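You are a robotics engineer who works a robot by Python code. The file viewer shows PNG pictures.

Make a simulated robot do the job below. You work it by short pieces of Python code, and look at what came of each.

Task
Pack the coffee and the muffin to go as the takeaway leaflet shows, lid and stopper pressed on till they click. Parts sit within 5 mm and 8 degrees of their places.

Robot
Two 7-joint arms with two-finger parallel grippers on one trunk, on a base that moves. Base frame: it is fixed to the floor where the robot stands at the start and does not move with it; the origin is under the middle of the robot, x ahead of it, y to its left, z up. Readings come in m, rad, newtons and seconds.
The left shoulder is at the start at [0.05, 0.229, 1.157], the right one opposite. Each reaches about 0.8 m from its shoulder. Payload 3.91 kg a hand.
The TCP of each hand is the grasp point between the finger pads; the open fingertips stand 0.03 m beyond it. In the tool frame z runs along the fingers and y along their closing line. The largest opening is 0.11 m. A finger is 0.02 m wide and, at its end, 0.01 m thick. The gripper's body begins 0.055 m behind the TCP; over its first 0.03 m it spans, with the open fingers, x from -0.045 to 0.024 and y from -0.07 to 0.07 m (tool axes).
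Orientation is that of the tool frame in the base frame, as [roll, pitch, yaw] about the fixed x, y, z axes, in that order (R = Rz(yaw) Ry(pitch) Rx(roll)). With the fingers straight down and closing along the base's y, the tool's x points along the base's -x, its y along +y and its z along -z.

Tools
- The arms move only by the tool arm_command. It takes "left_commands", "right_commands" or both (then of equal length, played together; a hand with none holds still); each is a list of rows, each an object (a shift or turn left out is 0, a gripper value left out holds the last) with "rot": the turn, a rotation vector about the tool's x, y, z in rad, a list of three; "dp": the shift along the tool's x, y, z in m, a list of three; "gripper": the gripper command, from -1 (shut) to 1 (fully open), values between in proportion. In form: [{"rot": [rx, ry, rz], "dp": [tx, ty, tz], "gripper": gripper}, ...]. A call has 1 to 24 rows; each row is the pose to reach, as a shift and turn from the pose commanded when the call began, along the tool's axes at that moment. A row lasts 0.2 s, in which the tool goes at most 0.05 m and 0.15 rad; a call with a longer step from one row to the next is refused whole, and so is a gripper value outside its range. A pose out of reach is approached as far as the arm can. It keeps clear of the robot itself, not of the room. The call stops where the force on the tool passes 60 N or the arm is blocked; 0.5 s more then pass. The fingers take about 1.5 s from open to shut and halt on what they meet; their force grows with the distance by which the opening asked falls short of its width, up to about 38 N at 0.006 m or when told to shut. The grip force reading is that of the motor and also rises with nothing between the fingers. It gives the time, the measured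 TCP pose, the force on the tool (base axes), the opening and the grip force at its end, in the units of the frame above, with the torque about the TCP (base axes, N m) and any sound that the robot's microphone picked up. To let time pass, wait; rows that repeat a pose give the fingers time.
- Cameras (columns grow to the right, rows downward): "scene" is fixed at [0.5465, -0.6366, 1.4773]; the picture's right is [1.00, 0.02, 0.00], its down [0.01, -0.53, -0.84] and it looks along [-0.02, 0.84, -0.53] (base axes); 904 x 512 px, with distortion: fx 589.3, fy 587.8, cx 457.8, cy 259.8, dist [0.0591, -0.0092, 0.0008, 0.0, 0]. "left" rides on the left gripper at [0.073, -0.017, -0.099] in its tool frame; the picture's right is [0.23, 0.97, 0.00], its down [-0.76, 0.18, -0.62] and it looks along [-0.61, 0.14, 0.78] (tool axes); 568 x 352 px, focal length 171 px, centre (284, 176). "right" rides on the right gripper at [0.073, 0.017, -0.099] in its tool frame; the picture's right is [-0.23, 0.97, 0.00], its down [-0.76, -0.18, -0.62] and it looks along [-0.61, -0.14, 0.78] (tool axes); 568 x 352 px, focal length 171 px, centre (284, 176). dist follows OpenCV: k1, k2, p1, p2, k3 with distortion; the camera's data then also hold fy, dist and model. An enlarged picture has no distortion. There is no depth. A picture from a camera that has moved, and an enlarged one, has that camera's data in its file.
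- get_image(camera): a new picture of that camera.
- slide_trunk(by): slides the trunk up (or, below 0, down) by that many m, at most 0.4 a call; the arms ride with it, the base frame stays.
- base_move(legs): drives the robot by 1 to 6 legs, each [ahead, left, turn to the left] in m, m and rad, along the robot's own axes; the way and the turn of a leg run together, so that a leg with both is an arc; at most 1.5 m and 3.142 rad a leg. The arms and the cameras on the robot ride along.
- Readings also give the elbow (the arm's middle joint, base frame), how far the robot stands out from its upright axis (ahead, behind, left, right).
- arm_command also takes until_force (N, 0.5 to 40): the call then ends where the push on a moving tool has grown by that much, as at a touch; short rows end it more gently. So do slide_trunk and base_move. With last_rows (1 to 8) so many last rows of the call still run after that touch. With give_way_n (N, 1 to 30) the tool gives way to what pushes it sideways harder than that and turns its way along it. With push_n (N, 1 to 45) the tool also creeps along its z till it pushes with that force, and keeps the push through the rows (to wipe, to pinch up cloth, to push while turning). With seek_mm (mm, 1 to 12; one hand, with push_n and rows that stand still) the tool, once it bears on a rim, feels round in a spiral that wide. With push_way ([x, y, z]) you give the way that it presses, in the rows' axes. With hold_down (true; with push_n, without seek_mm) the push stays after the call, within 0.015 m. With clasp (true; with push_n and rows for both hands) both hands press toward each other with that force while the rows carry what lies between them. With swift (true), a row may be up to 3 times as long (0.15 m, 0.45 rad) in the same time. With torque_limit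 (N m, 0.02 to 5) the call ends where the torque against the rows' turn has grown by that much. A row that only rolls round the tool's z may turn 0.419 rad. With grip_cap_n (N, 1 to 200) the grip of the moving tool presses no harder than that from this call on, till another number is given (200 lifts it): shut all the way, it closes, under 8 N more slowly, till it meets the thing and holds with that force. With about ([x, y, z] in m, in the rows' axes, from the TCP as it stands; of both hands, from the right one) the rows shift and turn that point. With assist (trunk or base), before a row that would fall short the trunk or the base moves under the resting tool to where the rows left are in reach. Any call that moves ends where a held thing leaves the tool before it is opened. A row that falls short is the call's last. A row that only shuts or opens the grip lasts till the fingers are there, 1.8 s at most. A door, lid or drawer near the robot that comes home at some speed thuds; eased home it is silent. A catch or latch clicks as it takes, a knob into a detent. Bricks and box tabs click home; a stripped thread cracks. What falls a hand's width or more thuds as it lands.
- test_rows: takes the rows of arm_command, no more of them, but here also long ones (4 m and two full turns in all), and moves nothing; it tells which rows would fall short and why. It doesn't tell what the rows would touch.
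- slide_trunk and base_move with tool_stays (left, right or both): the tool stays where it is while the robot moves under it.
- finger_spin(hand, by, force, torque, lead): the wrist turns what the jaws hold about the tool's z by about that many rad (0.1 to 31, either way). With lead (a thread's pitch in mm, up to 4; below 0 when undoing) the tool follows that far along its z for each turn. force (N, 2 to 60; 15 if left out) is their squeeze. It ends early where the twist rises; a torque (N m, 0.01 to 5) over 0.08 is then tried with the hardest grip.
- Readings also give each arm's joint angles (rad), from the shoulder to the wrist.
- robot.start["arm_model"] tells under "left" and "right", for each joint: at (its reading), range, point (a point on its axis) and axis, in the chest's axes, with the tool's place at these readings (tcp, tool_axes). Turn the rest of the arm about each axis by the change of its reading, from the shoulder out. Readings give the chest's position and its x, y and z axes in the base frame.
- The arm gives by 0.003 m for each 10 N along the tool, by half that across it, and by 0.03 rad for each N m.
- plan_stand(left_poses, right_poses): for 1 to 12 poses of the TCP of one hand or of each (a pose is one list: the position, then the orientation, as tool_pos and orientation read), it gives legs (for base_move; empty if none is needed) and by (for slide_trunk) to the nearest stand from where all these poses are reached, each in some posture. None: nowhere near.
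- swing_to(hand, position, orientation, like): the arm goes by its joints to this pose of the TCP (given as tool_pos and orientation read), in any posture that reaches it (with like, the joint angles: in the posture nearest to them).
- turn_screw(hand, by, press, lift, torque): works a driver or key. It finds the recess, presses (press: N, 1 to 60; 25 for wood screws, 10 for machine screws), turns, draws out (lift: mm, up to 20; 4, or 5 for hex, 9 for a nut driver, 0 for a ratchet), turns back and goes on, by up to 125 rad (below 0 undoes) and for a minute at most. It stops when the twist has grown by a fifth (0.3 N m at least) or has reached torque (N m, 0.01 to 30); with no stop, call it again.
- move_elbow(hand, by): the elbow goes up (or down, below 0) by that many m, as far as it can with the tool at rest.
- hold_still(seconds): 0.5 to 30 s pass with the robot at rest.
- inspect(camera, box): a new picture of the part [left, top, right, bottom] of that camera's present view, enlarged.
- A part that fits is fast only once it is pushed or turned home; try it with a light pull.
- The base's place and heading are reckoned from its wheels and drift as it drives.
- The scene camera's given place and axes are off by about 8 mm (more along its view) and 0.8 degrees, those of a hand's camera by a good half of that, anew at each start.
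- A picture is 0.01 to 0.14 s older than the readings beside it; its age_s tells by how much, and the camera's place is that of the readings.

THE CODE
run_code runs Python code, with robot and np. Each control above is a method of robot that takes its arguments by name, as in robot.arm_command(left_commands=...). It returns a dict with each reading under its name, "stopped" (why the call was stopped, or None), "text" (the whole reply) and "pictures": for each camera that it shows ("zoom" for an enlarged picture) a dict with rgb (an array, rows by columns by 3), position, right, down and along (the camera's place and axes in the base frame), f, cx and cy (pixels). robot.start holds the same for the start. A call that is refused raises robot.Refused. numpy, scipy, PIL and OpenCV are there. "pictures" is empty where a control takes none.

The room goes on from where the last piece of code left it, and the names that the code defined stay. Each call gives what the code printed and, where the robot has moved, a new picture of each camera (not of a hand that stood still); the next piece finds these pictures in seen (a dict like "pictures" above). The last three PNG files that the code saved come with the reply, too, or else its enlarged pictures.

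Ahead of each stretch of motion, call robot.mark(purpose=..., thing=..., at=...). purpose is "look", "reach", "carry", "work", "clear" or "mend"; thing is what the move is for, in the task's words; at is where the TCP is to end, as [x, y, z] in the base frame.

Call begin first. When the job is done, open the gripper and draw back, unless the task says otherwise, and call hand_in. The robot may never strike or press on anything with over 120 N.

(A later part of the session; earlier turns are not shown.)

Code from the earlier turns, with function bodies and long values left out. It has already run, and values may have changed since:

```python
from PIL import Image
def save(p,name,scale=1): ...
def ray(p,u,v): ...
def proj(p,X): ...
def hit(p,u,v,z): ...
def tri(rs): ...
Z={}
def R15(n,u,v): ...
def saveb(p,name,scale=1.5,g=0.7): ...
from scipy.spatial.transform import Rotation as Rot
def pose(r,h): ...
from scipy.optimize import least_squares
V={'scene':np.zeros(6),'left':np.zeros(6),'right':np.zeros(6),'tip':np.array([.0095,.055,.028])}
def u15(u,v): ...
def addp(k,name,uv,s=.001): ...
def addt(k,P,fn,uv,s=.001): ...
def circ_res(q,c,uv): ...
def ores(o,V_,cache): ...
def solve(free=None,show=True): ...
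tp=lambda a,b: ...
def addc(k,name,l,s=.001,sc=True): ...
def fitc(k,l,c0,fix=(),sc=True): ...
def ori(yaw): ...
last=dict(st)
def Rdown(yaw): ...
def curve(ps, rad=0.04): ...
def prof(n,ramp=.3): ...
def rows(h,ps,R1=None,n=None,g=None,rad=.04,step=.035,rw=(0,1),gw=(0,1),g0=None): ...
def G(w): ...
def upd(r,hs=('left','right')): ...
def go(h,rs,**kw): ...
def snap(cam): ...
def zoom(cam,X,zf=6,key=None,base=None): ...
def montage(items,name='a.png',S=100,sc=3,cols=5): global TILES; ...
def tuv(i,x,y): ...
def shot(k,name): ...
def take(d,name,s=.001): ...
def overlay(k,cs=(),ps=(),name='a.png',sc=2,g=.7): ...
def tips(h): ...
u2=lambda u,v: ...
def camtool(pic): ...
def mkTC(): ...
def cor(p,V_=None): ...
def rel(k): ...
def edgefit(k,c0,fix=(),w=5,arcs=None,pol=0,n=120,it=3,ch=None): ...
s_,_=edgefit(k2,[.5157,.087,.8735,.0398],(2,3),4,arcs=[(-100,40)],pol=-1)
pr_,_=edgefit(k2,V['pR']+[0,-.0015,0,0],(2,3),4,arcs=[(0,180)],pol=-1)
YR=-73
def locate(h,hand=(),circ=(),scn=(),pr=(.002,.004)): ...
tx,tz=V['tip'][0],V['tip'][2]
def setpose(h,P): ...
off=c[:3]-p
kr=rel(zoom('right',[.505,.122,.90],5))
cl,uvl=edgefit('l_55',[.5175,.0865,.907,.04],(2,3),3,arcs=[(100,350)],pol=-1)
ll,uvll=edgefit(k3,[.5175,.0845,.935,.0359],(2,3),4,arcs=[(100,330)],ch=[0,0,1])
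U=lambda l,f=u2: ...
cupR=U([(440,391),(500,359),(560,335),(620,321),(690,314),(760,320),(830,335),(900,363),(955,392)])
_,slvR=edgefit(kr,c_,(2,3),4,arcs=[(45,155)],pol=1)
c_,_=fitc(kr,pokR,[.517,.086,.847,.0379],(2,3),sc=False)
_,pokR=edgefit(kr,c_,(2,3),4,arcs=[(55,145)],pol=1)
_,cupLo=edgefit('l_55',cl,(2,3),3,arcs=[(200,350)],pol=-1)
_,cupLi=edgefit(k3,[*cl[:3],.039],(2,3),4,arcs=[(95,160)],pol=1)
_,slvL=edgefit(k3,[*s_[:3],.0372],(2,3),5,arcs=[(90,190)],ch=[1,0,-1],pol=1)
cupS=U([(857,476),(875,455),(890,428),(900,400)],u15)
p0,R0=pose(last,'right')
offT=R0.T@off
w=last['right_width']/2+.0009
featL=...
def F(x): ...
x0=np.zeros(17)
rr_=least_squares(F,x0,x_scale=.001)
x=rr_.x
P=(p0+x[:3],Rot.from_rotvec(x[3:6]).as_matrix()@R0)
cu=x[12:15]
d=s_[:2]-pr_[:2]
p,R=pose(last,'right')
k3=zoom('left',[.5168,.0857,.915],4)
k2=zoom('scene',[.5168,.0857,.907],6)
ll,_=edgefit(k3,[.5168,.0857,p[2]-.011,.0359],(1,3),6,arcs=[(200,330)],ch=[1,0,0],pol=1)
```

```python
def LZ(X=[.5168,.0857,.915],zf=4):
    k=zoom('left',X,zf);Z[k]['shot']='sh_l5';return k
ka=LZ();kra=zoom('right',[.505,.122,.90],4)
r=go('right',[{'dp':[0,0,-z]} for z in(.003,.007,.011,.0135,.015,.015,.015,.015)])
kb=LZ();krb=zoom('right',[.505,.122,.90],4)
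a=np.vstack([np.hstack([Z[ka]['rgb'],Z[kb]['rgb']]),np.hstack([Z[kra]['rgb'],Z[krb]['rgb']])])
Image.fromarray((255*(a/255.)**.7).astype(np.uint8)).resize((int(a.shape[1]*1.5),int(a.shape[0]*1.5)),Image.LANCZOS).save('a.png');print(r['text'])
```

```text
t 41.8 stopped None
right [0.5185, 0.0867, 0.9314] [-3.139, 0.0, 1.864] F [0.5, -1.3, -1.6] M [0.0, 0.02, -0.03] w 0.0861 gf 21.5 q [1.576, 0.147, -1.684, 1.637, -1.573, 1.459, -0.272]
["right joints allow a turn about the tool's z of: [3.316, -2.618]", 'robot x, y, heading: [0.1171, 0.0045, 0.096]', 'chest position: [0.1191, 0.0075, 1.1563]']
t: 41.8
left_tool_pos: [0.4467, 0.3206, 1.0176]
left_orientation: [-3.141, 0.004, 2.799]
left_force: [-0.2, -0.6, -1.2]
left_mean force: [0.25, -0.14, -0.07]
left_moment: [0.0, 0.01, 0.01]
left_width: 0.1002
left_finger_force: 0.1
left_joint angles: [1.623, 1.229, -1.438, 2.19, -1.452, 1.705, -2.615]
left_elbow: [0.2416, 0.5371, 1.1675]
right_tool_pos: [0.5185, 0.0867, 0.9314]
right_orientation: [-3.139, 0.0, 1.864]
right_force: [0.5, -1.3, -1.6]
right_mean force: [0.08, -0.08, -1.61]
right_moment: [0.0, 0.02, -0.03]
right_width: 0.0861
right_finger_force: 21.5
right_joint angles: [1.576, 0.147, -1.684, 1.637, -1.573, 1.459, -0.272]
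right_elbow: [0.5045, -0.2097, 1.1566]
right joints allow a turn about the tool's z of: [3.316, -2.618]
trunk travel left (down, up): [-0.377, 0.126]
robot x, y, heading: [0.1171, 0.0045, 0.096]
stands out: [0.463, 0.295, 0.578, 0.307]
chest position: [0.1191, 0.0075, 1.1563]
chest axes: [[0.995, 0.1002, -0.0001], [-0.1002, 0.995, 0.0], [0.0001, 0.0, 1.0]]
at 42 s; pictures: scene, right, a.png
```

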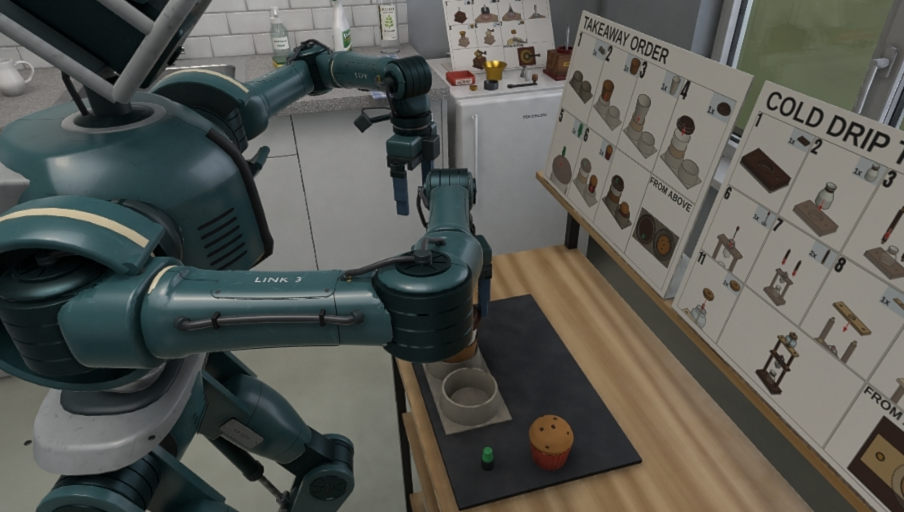

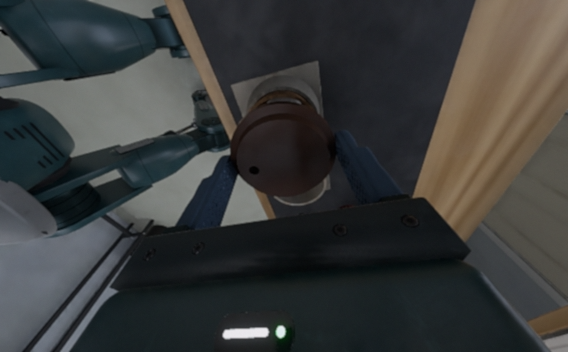

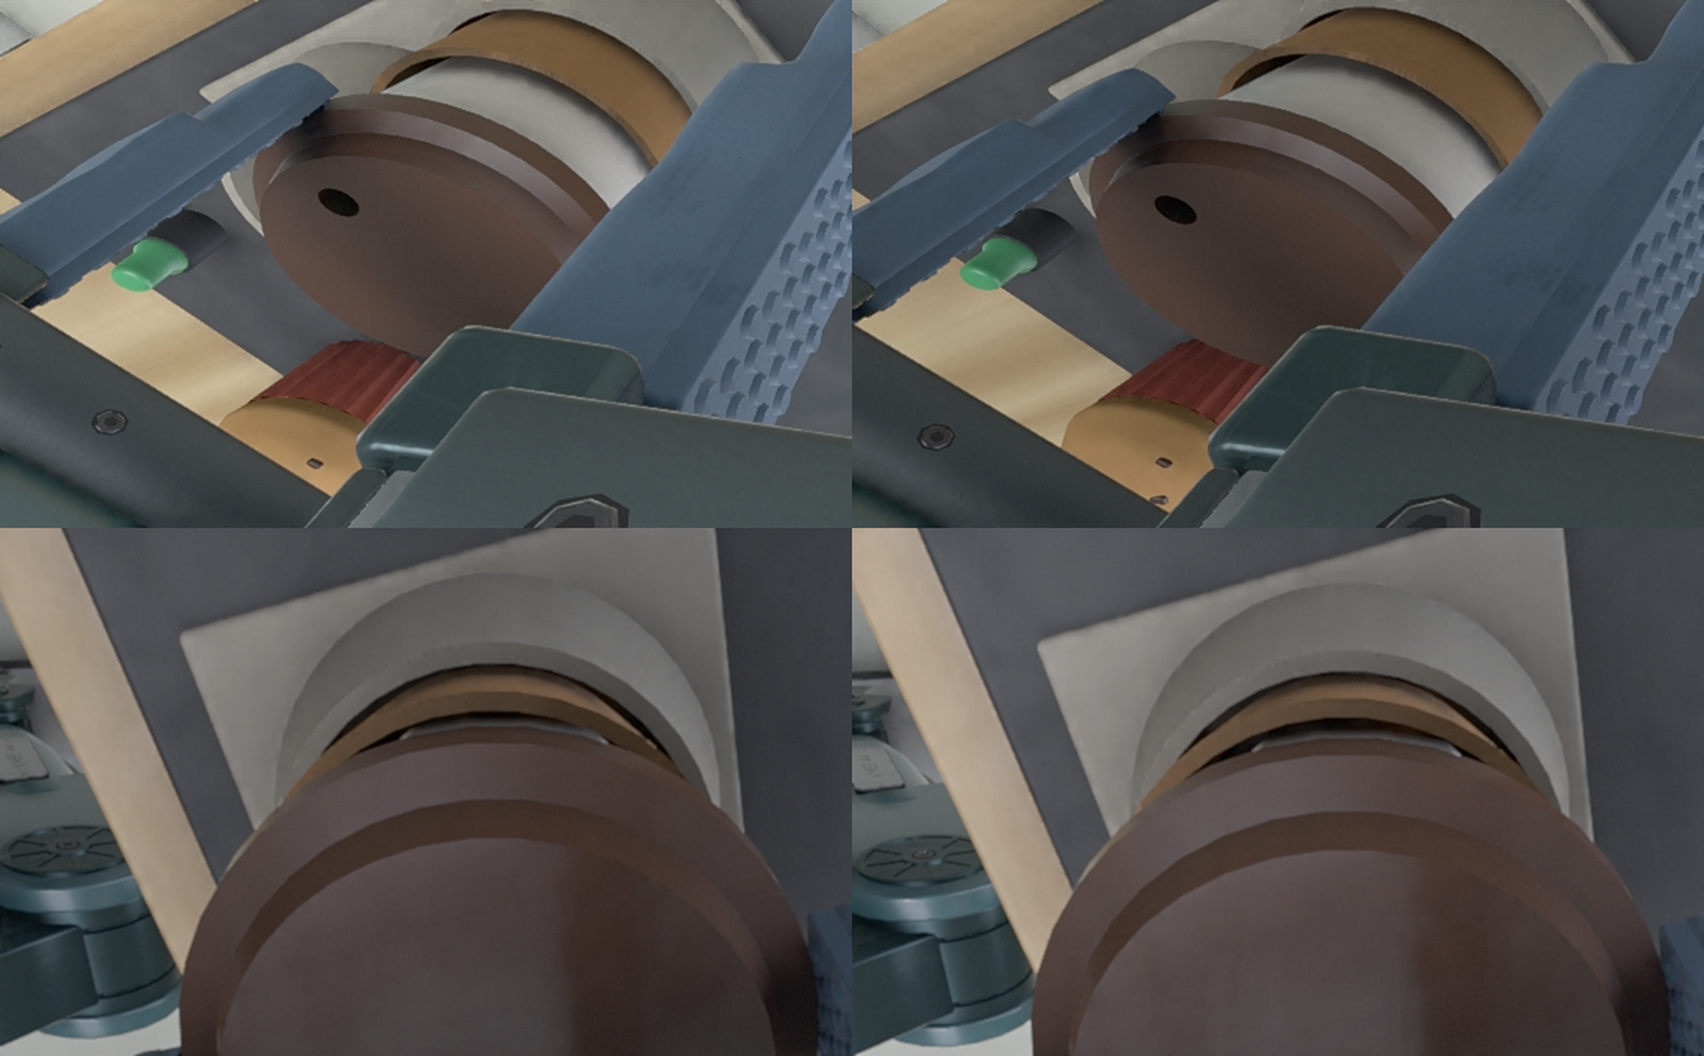

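```python
p,R=pose(last,'right');rel(krb)
c_,_=edgefit(krb,[.5165,.0863,.847,.0379],(2,3),6,arcs=[(55,145)],pol=1);d=c_[:2]-(p+R@offT)[:2];print(d)
d=np.clip(d,-.002,.002)
robot.mark(purpose='work',thing='lid',at=[.516,.086,.928])
r=go('right',rows('right',[p+[d[0],d[1],-.0015],p+[d[0],d[1],-.0048]],None,n=4,rad=.001)+[])
p,R=pose(last,'right')
krb=rel(zoom('right',p+[0,0,-.04],2.2))
c_,_=edgefit(krb,[*p[:2],.847,.0379],(2,3),4,arcs=[(55,145)],pol=1);print(c_[:2]-(p+R@offT)[:2])
```

```text
r_74 [0.5177 0.0865 0.847  0.0379] inl 30 / 30 rms 0.3
[-0.0007  0.0001]
t 42.9 stopped None
right [0.5174, 0.0879, 0.9281] [-3.139, 0.0, 1.864] F [0.2, -1.5, 2.8] M [-0.05, 0.03, 0.02] w 0.0861 gf 21.6 q [1.569, 0.147, -1.689, 1.641, -1.58, 1.452, -0.271]
["right joints allow a turn about the tool's z of: [3.142, -2.618]", 'robot x, y, heading: [0.1171, 0.0045, 0.096]', 'chest position: [0.1189, 0.0073, 1.1564]']
r_75 [0.5176 0.0879 0.847  0.0379] inl 30 / 30 rms 0.26
[0.0002 0.0004]
at 43 s; pictures: scene, right, 230_zoom.png
```

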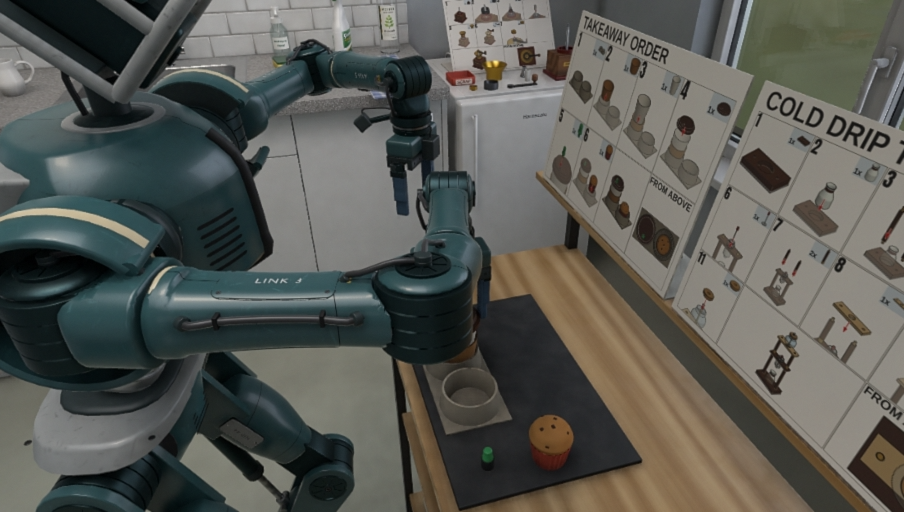

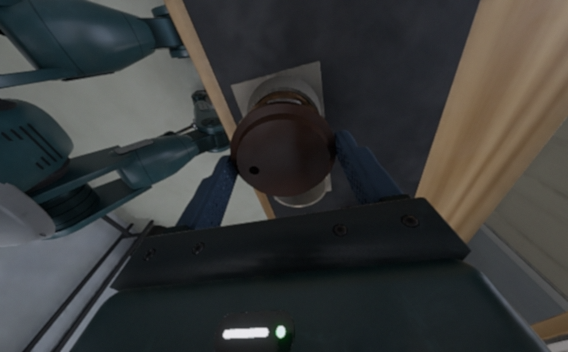

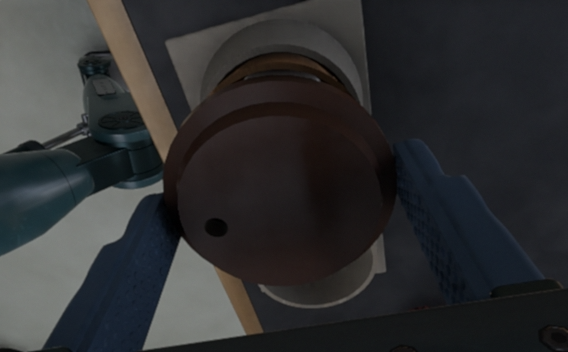

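```python
robot.mark(purpose='clear',thing='lid',at=[.517,.087,.97])
r=go('right',[{'gripper':G(.102)}])
S=V['stop']
robot.mark(purpose='reach',thing='stopper',at=[float(S[0]),float(S[1]),.86])
p=pose(last,'right')[0]
rs=rows('right',[[p[0],p[1],.98],[S[0]-.005,S[1]+.02,.97],[S[0],S[1],.92],[S[0],S[1],.882]],Rdown(YR),rad=[.03,.05,.02],n=14,g=G(.034),g0=G(.102),gw=(.15,.65))
r=go('right',rs)
p,R=pose(last,'right')
k1=rel(zoom('right',S,4));k2=zoom('scene',S,6)
sT=np.array([*S,.0058]);sF=np.array([S[0],S[1],.8272,.0074]);sS=np.array([S[0],S[1],.827,.009])
overlay(k1,[sT,sS],tips('right'));overlay(k2,[sT,sS],tips('right'),'b.png',1.5,.55)
k3=LZ();overlay(k3,[[.5162,.0862,.9172,.0359]],name='c.png')
```

```text
t 43.5 stopped None
right [0.5163, 0.088, 0.9265] [-3.139, 0.0, 1.864] F [-1.1, 1.4, 0.5] M [0.01, -0.02, 0.02] w 0.102 gf 0.0 q [1.567, 0.147, -1.691, 1.641, -1.581, 1.45, -0.269]
["right joints allow a turn about the tool's z of: [3.142, -2.618]", 'robot x, y, heading: [0.1171, 0.0045, 0.096]', 'chest position: [0.119, 0.0074, 1.1563]']
t 46.6 stopped None
right [0.5661, -0.112, 0.8833] [-3.137, 0.003, 1.865] F [-0.1, 0.1, 0.1] M [-0.01, 0.01, -0.02] w 0.0345 gf 0.1 q [1.497, 0.731, -1.747, 1.859, -1.689, 1.375, -0.621]
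["right joints allow a turn about the tool's z of: [3.665, -2.269]", 'robot x, y, heading: [0.1171, 0.0045, 0.096]', 'chest position: [0.12, 0.0063, 1.1565]']
at 47 s; pictures: scene, right, a.png, b.png, c.png
```

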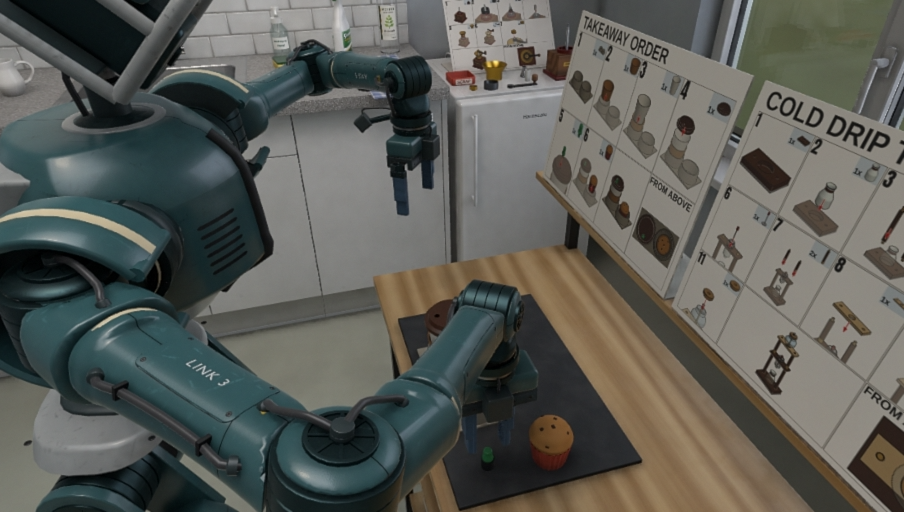

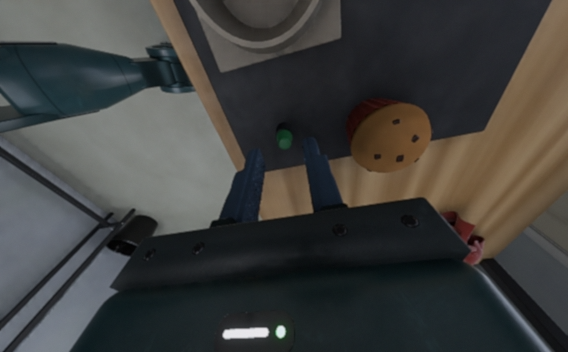

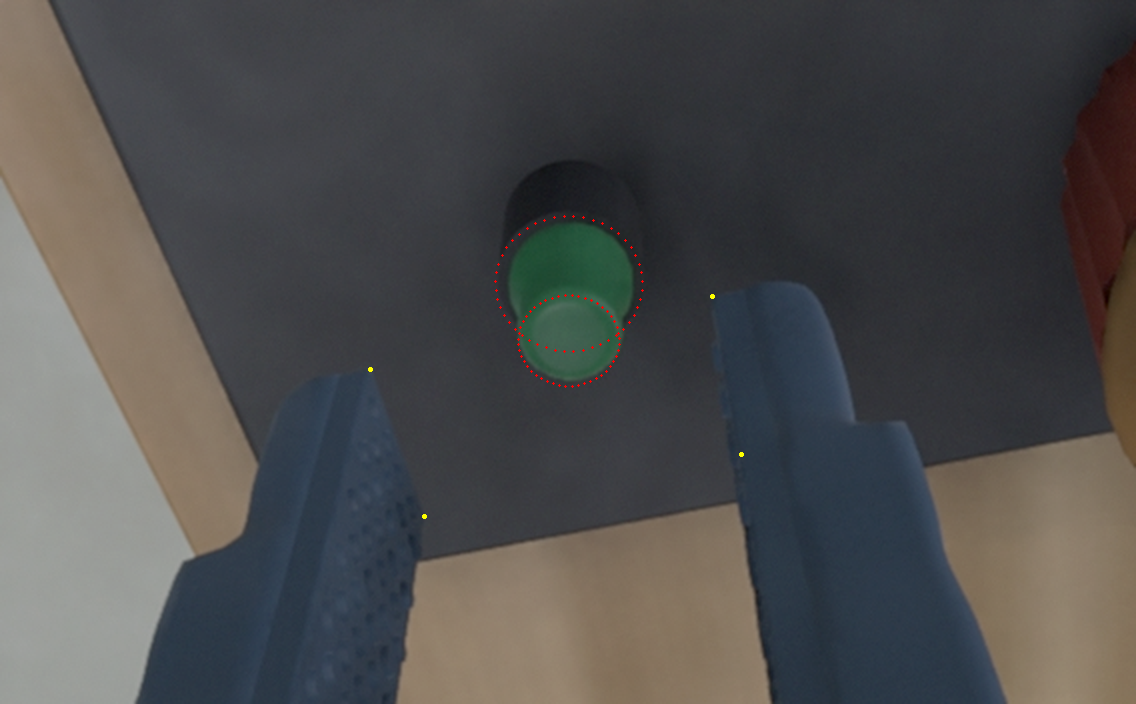

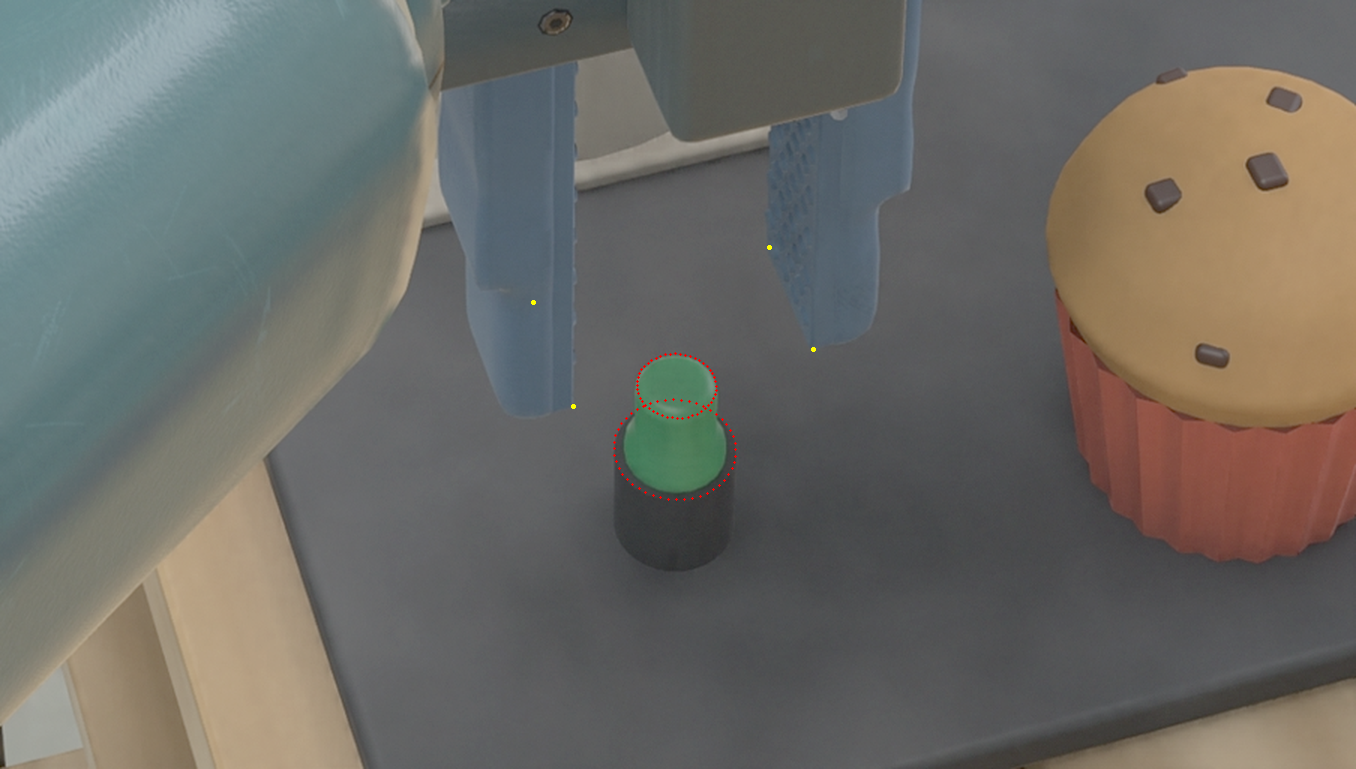

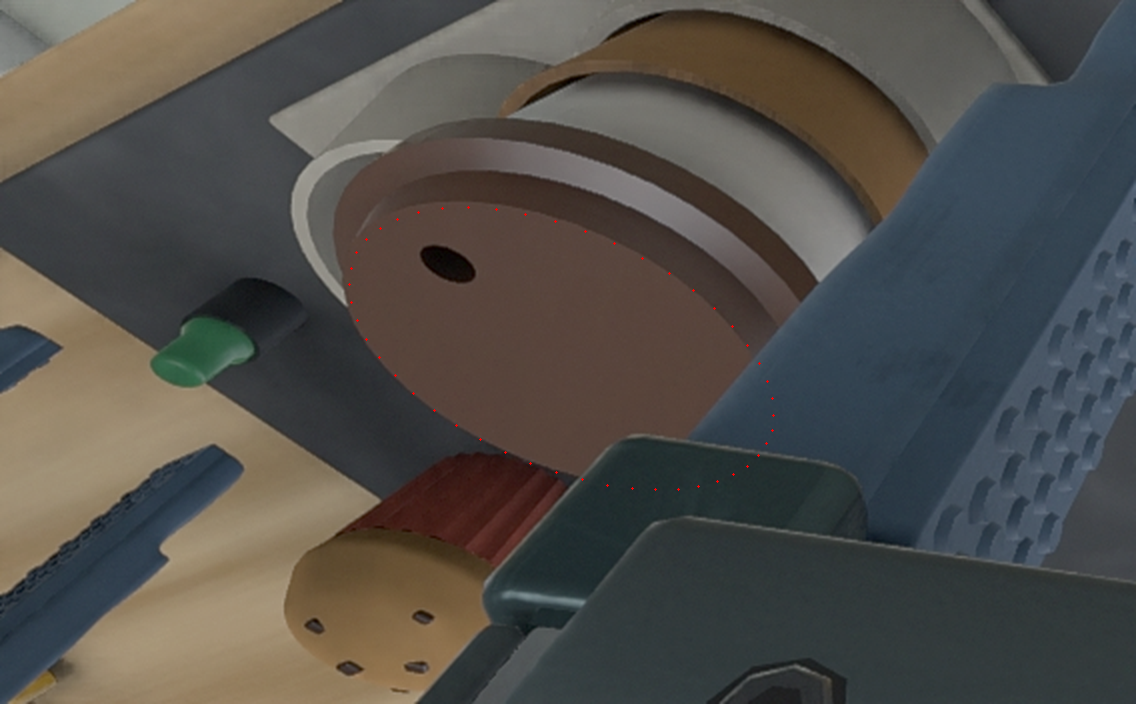

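```python
w=last['right_width']/2+.0009
P=locate('right',[(k1,V['stop'],u2(571,336))],[],[(k2,[tx,w,tz],u15(768,249)),(k2,[-tx,w,tz],u15(812,350)),(k2,[-tx,-w,tz],u15(572,408))])
kh=zoom('scene',[.4932,.079,.917],6);overlay(kh,[[.5162,.0862,.9172,.0359]],[],'c.png',1.5,.55);khl=k3
setpose('right',P)
r=go('right',rows('right',[[S[0],S[1],.8592]],Rdown(YR),n=4,g=G(.026)))
r=go('right',[{'gripper':-1}],grip_cap_n=25)
k1=rel(zoom('right',S,5));k2=zoom('scene',S,6)
overlay(k1,[sT,sS],tips('right'));overlay(k2,[sS],tips('right'),'b.png',1.5,.55)
```

```text
delta [-0.0002 -0.0005  0.0004 -0.0001 -0.0001  0.0002] cost 0.1 pos [ 0.5659 -0.1125  0.8837] eul [-3.1371  0.0031  1.8652]
t 47.9 stopped None
right [0.5678, -0.1106, 0.8591] [3.136, 0.002, 1.872] F [-0.1, 0.1, 0.0] M [0.0, -0.01, 0.02] w 0.0258 gf 0.1 q [1.452, 0.716, -1.765, 1.831, -1.737, 1.33, -0.627]
["right joints allow a turn about the tool's z of: [3.665, -2.269]", 'robot x, y, heading: [0.1171, 0.0045, 0.096]', 'chest position: [0.12, 0.0063, 1.1565]']
t 49.4 stopped None
right [0.5676, -0.1116, 0.8597] [3.133, 0.002, 1.872] F [-3.0, 0.1, 0.0] M [-0.03, 0.1, 0.01] w 0.0103 gf 21.7 q [1.452, 0.717, -1.765, 1.834, -1.738, 1.332, -0.625]
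["right joints allow a turn about the tool's z of: [3.665, -2.269]", 'robot x, y, heading: [0.1171, 0.0045, 0.096]', 'chest position: [0.1199, 0.0063, 1.1565]']
at 49 s; pictures: scene, right, c.png, a.png, b.png
```

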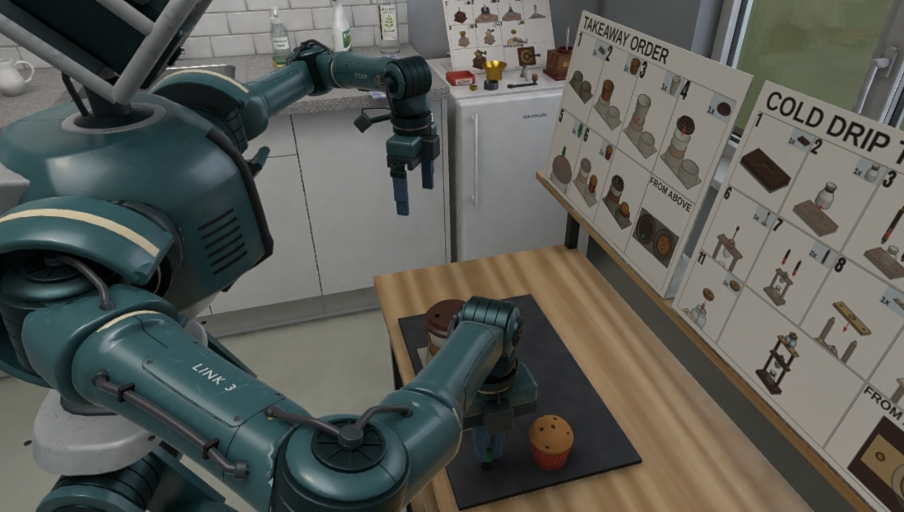

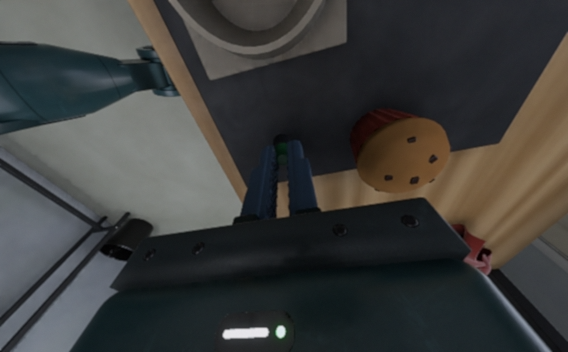

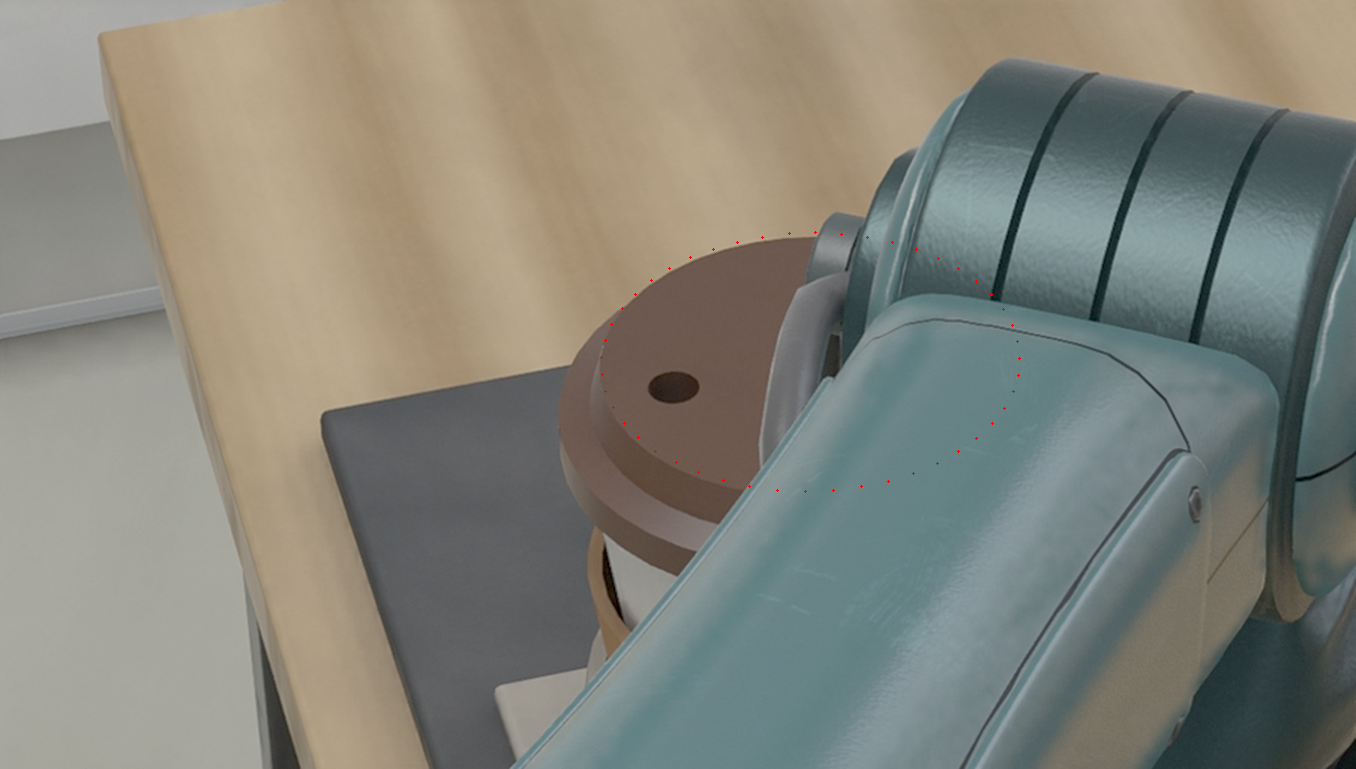

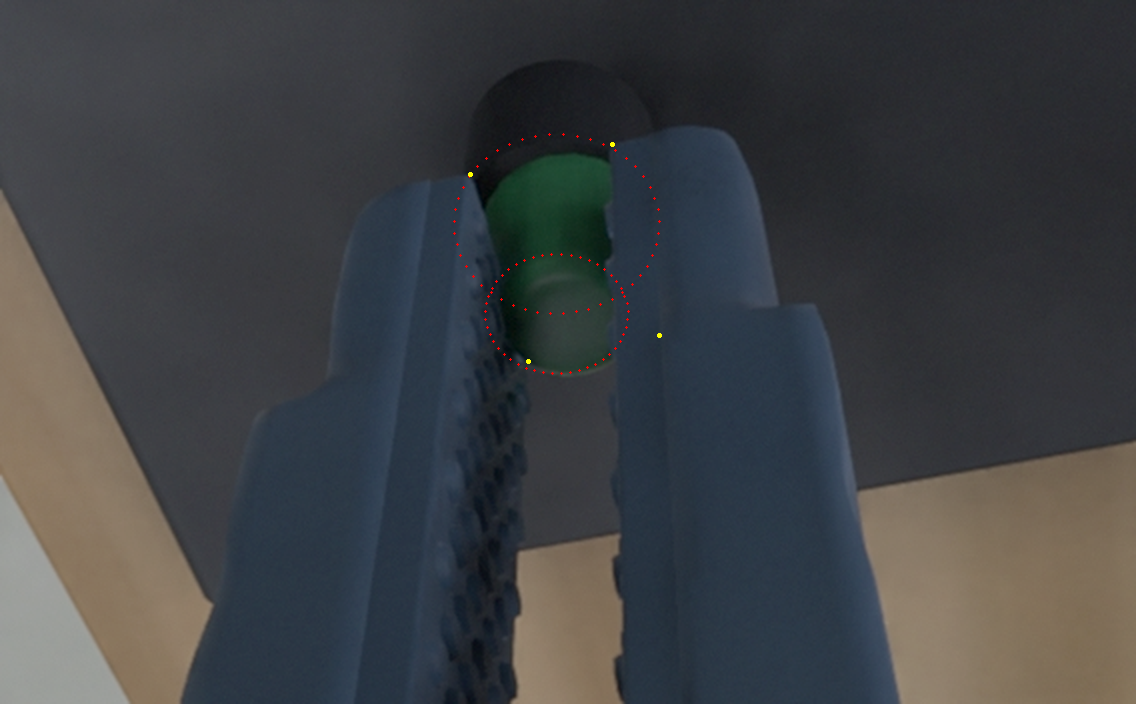

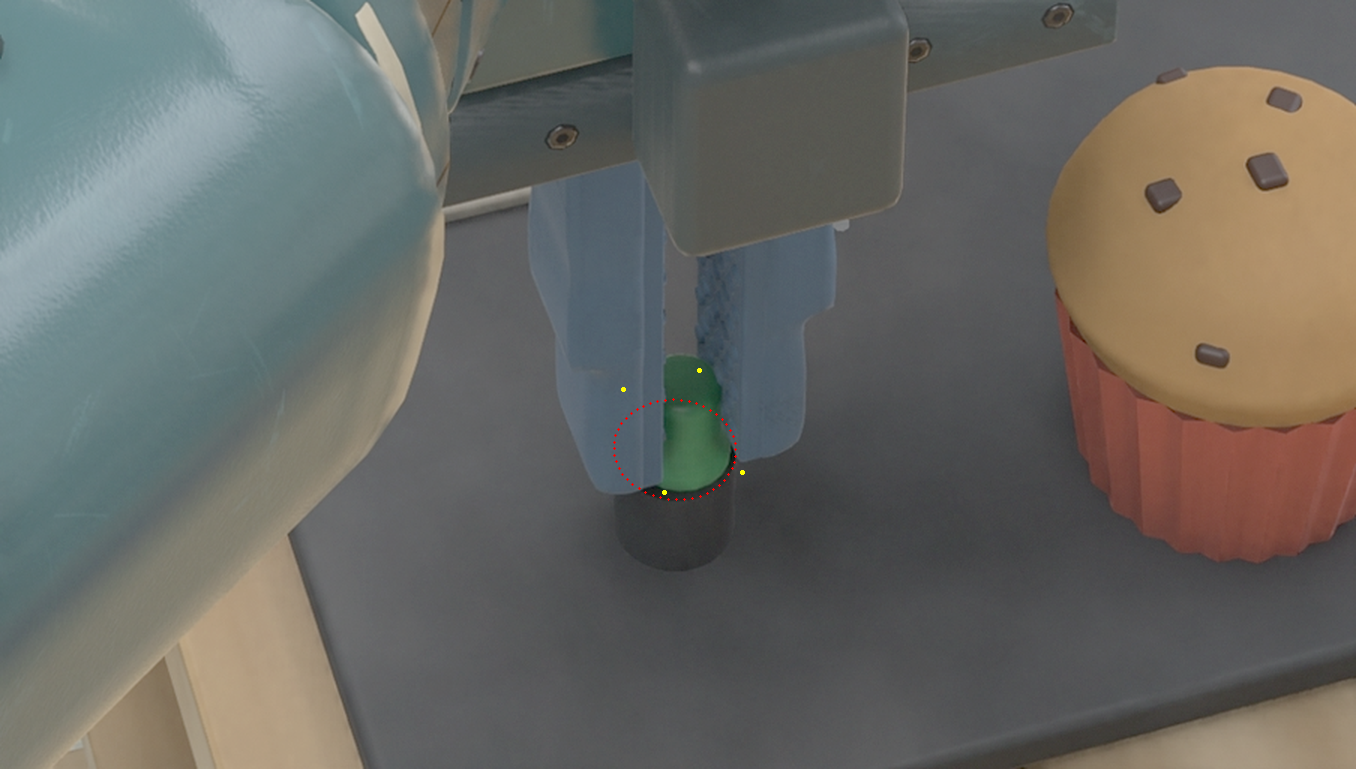

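```python
H,e=tri([ray(cor(Z[kh]),*u15(674,387)),ray(cor(Z[khl]),*u2(448,264))]);print(H,e)
robot.mark(purpose='carry',thing='stopper',at=[float(H[0]),float(H[1]),.95])
p=np.array([.5676,-.1108,.8597]);setpose('right',(p,Rot.from_euler('xyz',[3.138,.002,1.87]).as_matrix()))
rs=rows('right',[p+[-.001,0,.003],p+[-.001,0,.05],[.53,-.02,.988],[H[0],H[1],.988],[H[0],H[1],.967]],Rdown(YR),rad=[.001,.03,.05,.02],n=14)
r=go('right',rs)
p,R=pose(last,'right')
k1=rel(zoom('right',p+[0,0,-.037],6));k3=LZ(p+[0,0,-.037],6);k2=zoom('scene',p+[0,0,-.037],6)
overlay(k1,[[*H,.0042]],tips('right'));overlay(k3,[[*H,.0042]],tips('right'),'c.png')
```

```text
[0.4926 0.0784 0.9168] [np.float64(0.0004759009933471819), np.float64(0.00047590099334706646)]
t 52.7 stopped None
right [0.4934, 0.0767, 0.9672] [3.14, -0.004, 1.869] F [-0.3, 0.2, -0.3] M [0.0, 0.0, 0.0] w 0.0103 gf 21.7 q [1.637, 0.188, -1.627, 1.761, -1.517, 1.513, -0.199]
["right joints allow a turn about the tool's z of: [3.142, -2.793]", 'robot x, y, heading: [0.1171, 0.0045, 0.096]', 'chest position: [0.1205, 0.0074, 1.1533]']
at 53 s; pictures: scene, right, a.png, c.png
```

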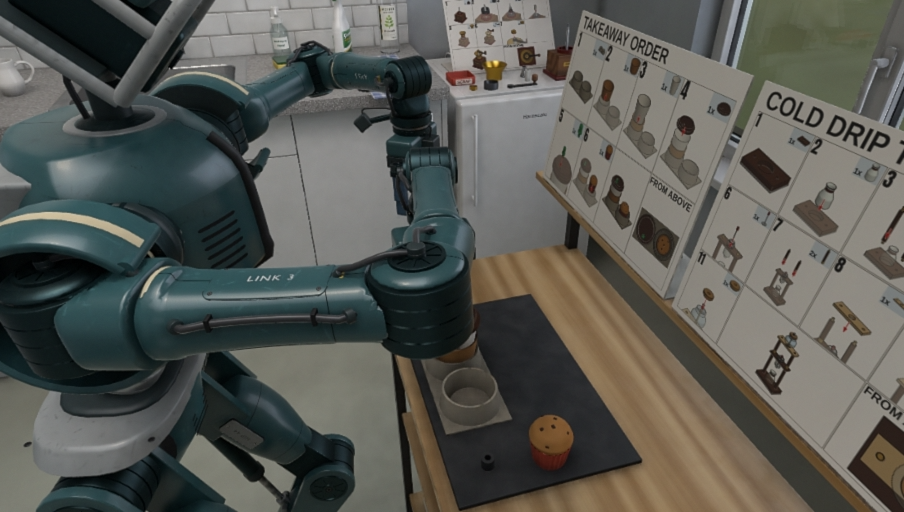

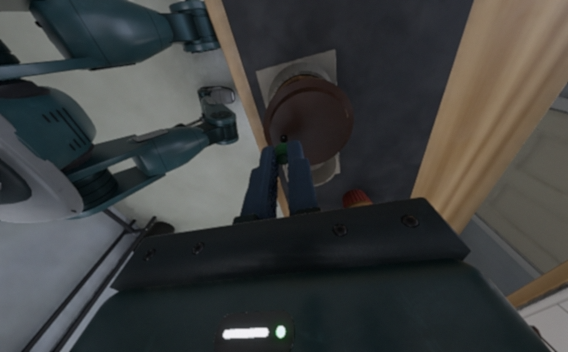

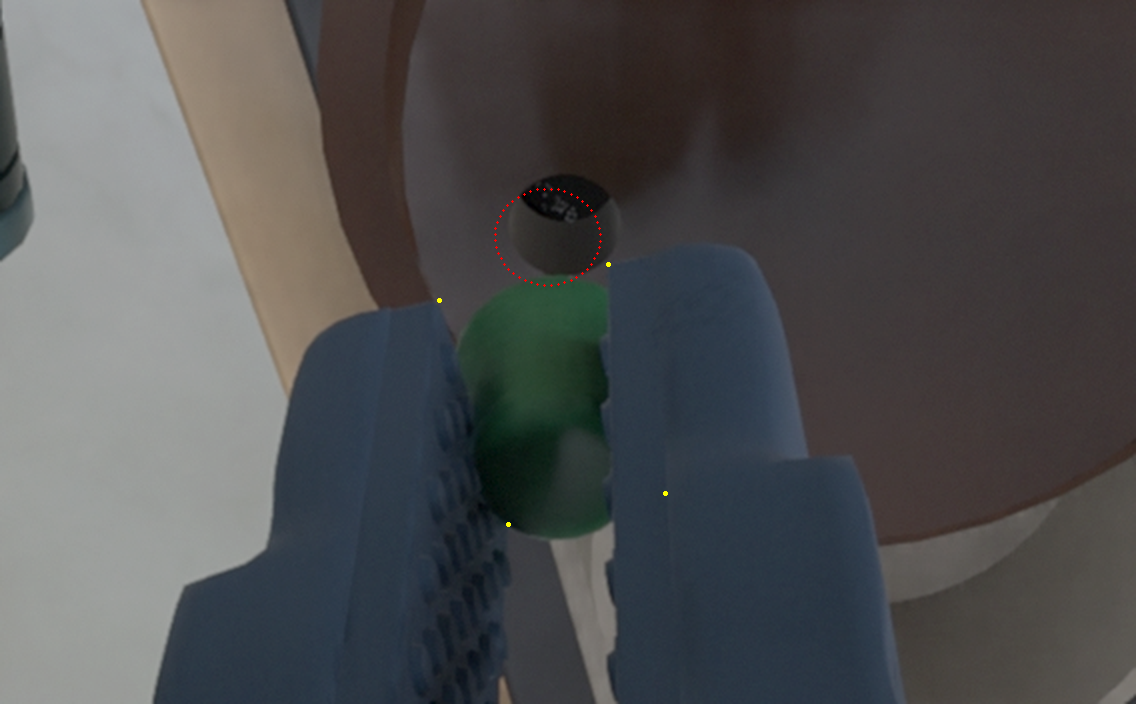

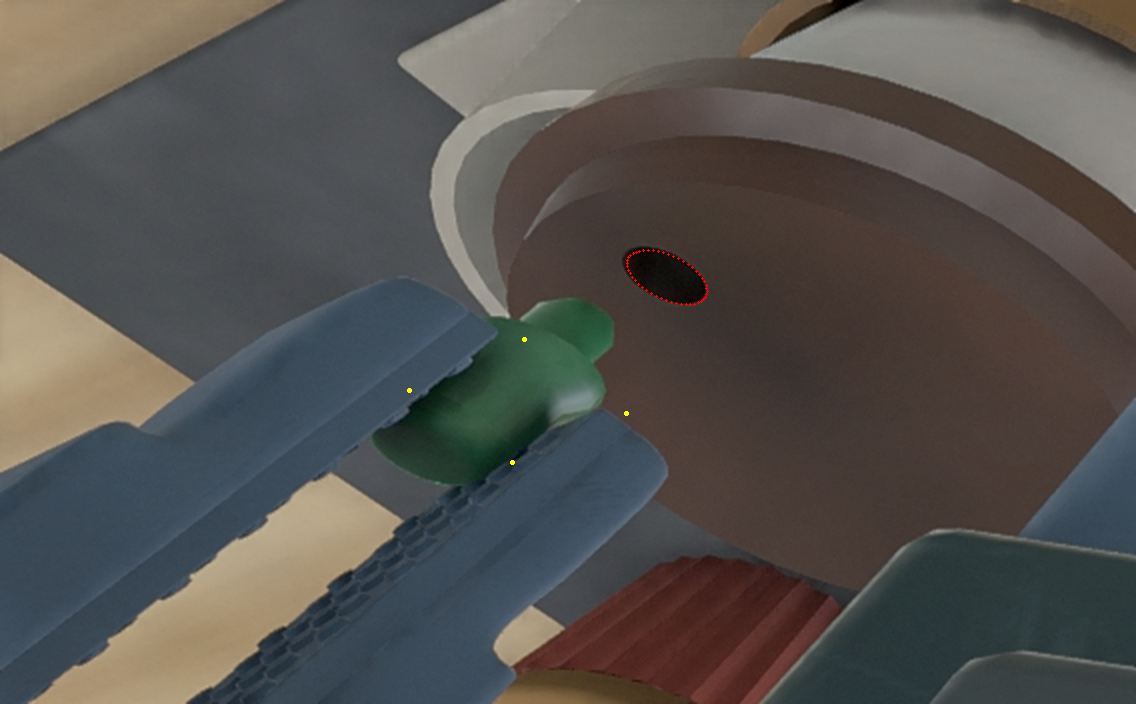

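```python
kL=rel(zoom('right',[.516,.086,.917],3.2))
h0,e=fitc(k1,U([(510,225),(565,174),(622,224),(565,275)]),[*H,.0043],(2,),sc=False);print(h0,e)
lc0=np.array([h0[0]+.0229,h0[1]+.0069,H[2],.0359])
lc,_=edgefit(kL,lc0,(3,),4,arcs=[(60,330)],ch=[0,0,1])
lo,_=edgefit(kL,[lc[0],lc[1],lc[2]-.0092,.0431],(3,),4,arcs=[(-120,40)],ch=[0,0,1],pol=1)
h1,_=edgefit(k1,[h0[0],h0[1],H[2],h0[3]],(2,),3,n=48,ch=[0,0,1],pol=1)
fl,e=fitc(k1,U([(458,350),(480,310),(520,283),(555,275),(600,284)]),[p[0],p[1],p[2]-.032,.0074],(2,3),sc=False);print(fl-[*p,0],e)
fl,_=edgefit(k1,fl,(2,3),3,arcs=[(70,170)],ch=[-1,1,0],pol=-1);print(fl-[*p,0])
hd,e=fitc(k1,U([(485,497),(515,528),(557,540),(605,524)]),[p[0],p[1],p[2]-.0197,.0058],(2,3),sc=False);print(hd-[*p,0],e)
overlay(kL,[lc,lo,h1,fl,hd],g=.55)
# cross-check with the left camera: fingertip corners and hole
ql=cor(Z[k3]);qr=cor(Z[k1]);w=last['right_width']/2+.0009
def F(x):
    q=dict(ql,position=ql['position']+x[:3]);h=x[3:6]
    return np.r_[x[:3]/.003,(proj(q,p+R@[tx,-w,tz])[0]-u2(498,332))/.7,(proj(q,p+R@[tx,w,tz])[0]-u2(602,408))/.7,(proj(q,h)[0]-u2(665,275))/.5,(proj(qr,h)[0]-proj(qr,h1[:3])[0])/.5]
rr_=least_squares(F,np.r_[0,0,0,h1[:3]],x_scale=.001);print(rr_.x,rr_.cost)
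q=dict(ql,position=ql['position']+rr_.x[:3]);o,d=ray(q,*u2(578,328));print('peg end',tri([(o,d),(np.array([fl[0],fl[1],.9]),np.array([0,0,1.]))]),p)
```

```text
[0.494  0.0796 0.9168 0.0044] 0.2
r_85 [0.5166 0.0869 0.9184 0.0359] inl 65 / 90 rms 0.45
r_85 [0.5174 0.0858 0.9067 0.0431] inl 38 / 54 rms 0.29
r_82 [0.4938 0.0795 0.9168 0.0044] inl 34 / 48 rms 0.21
[ 0.0002  0.0006 -0.032   0.0074] 0.5
r_82 [0.4934 0.0773 0.9352 0.0074] inl 34 / 34 rms 0.31
[-0.      0.0006 -0.032   0.0074]
[ 0.0003 -0.0001 -0.0197  0.0058] 1.2
[ 0.0021  0.0002 -0.0014  0.4939  0.0791  0.9158] 1.4772210417600025
peg end (array([0.4934, 0.0772, 0.9267]), [np.float64(3.710504174412234e-05), np.float64(3.710504174402567e-05)]) [0.4934 0.0767 0.9672]
at 53 s; pictures: a.png
```

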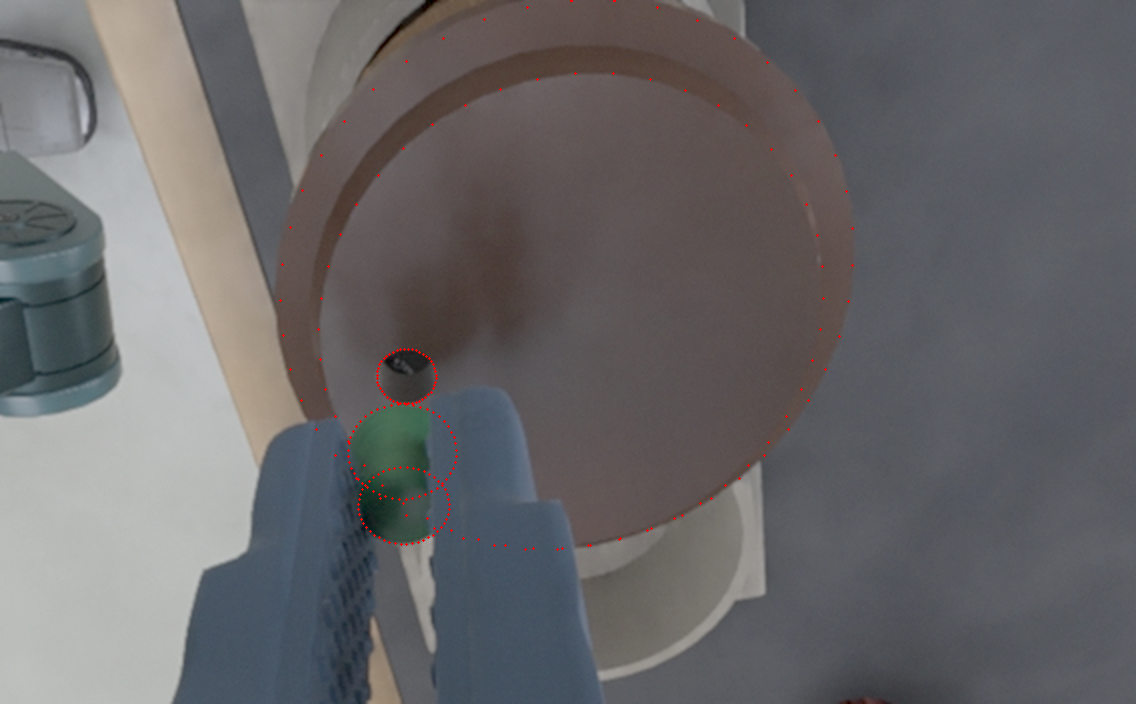

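```python
flT=R.T@(fl[:3]-p)
r=go('right',rows('right',[p+[.0005,.0021,-.006]],None,n=3))
p,R=pose(last,'right')
k1=rel(zoom('right',p+[0,0,-.037],6));k3=LZ(p+[0,0,-.037],6)
f_=p+R@flT
overlay(k1,[[f_[0],f_[1],p[2]-.045,.0044]],tips('right'),g=.55);overlay(k3,[],[],'c.png')
```

```text
t 53.8 stopped None
right [0.4937, 0.0806, 0.9611] [3.142, -0.004, 1.869] F [0.4, 0.7, -0.1] M [0.02, 0.01, -0.01] w 0.0103 gf 21.4 q [1.627, 0.176, -1.635, 1.747, -1.525, 1.506, -0.204]
["right joints allow a turn about the tool's z of: [3.142, -2.793]", 'robot x, y, heading: [0.1171, 0.0045, 0.096]', 'chest position: [0.1205, 0.0074, 1.1533]']
at 54 s; pictures: scene, right, a.png, c.png
```

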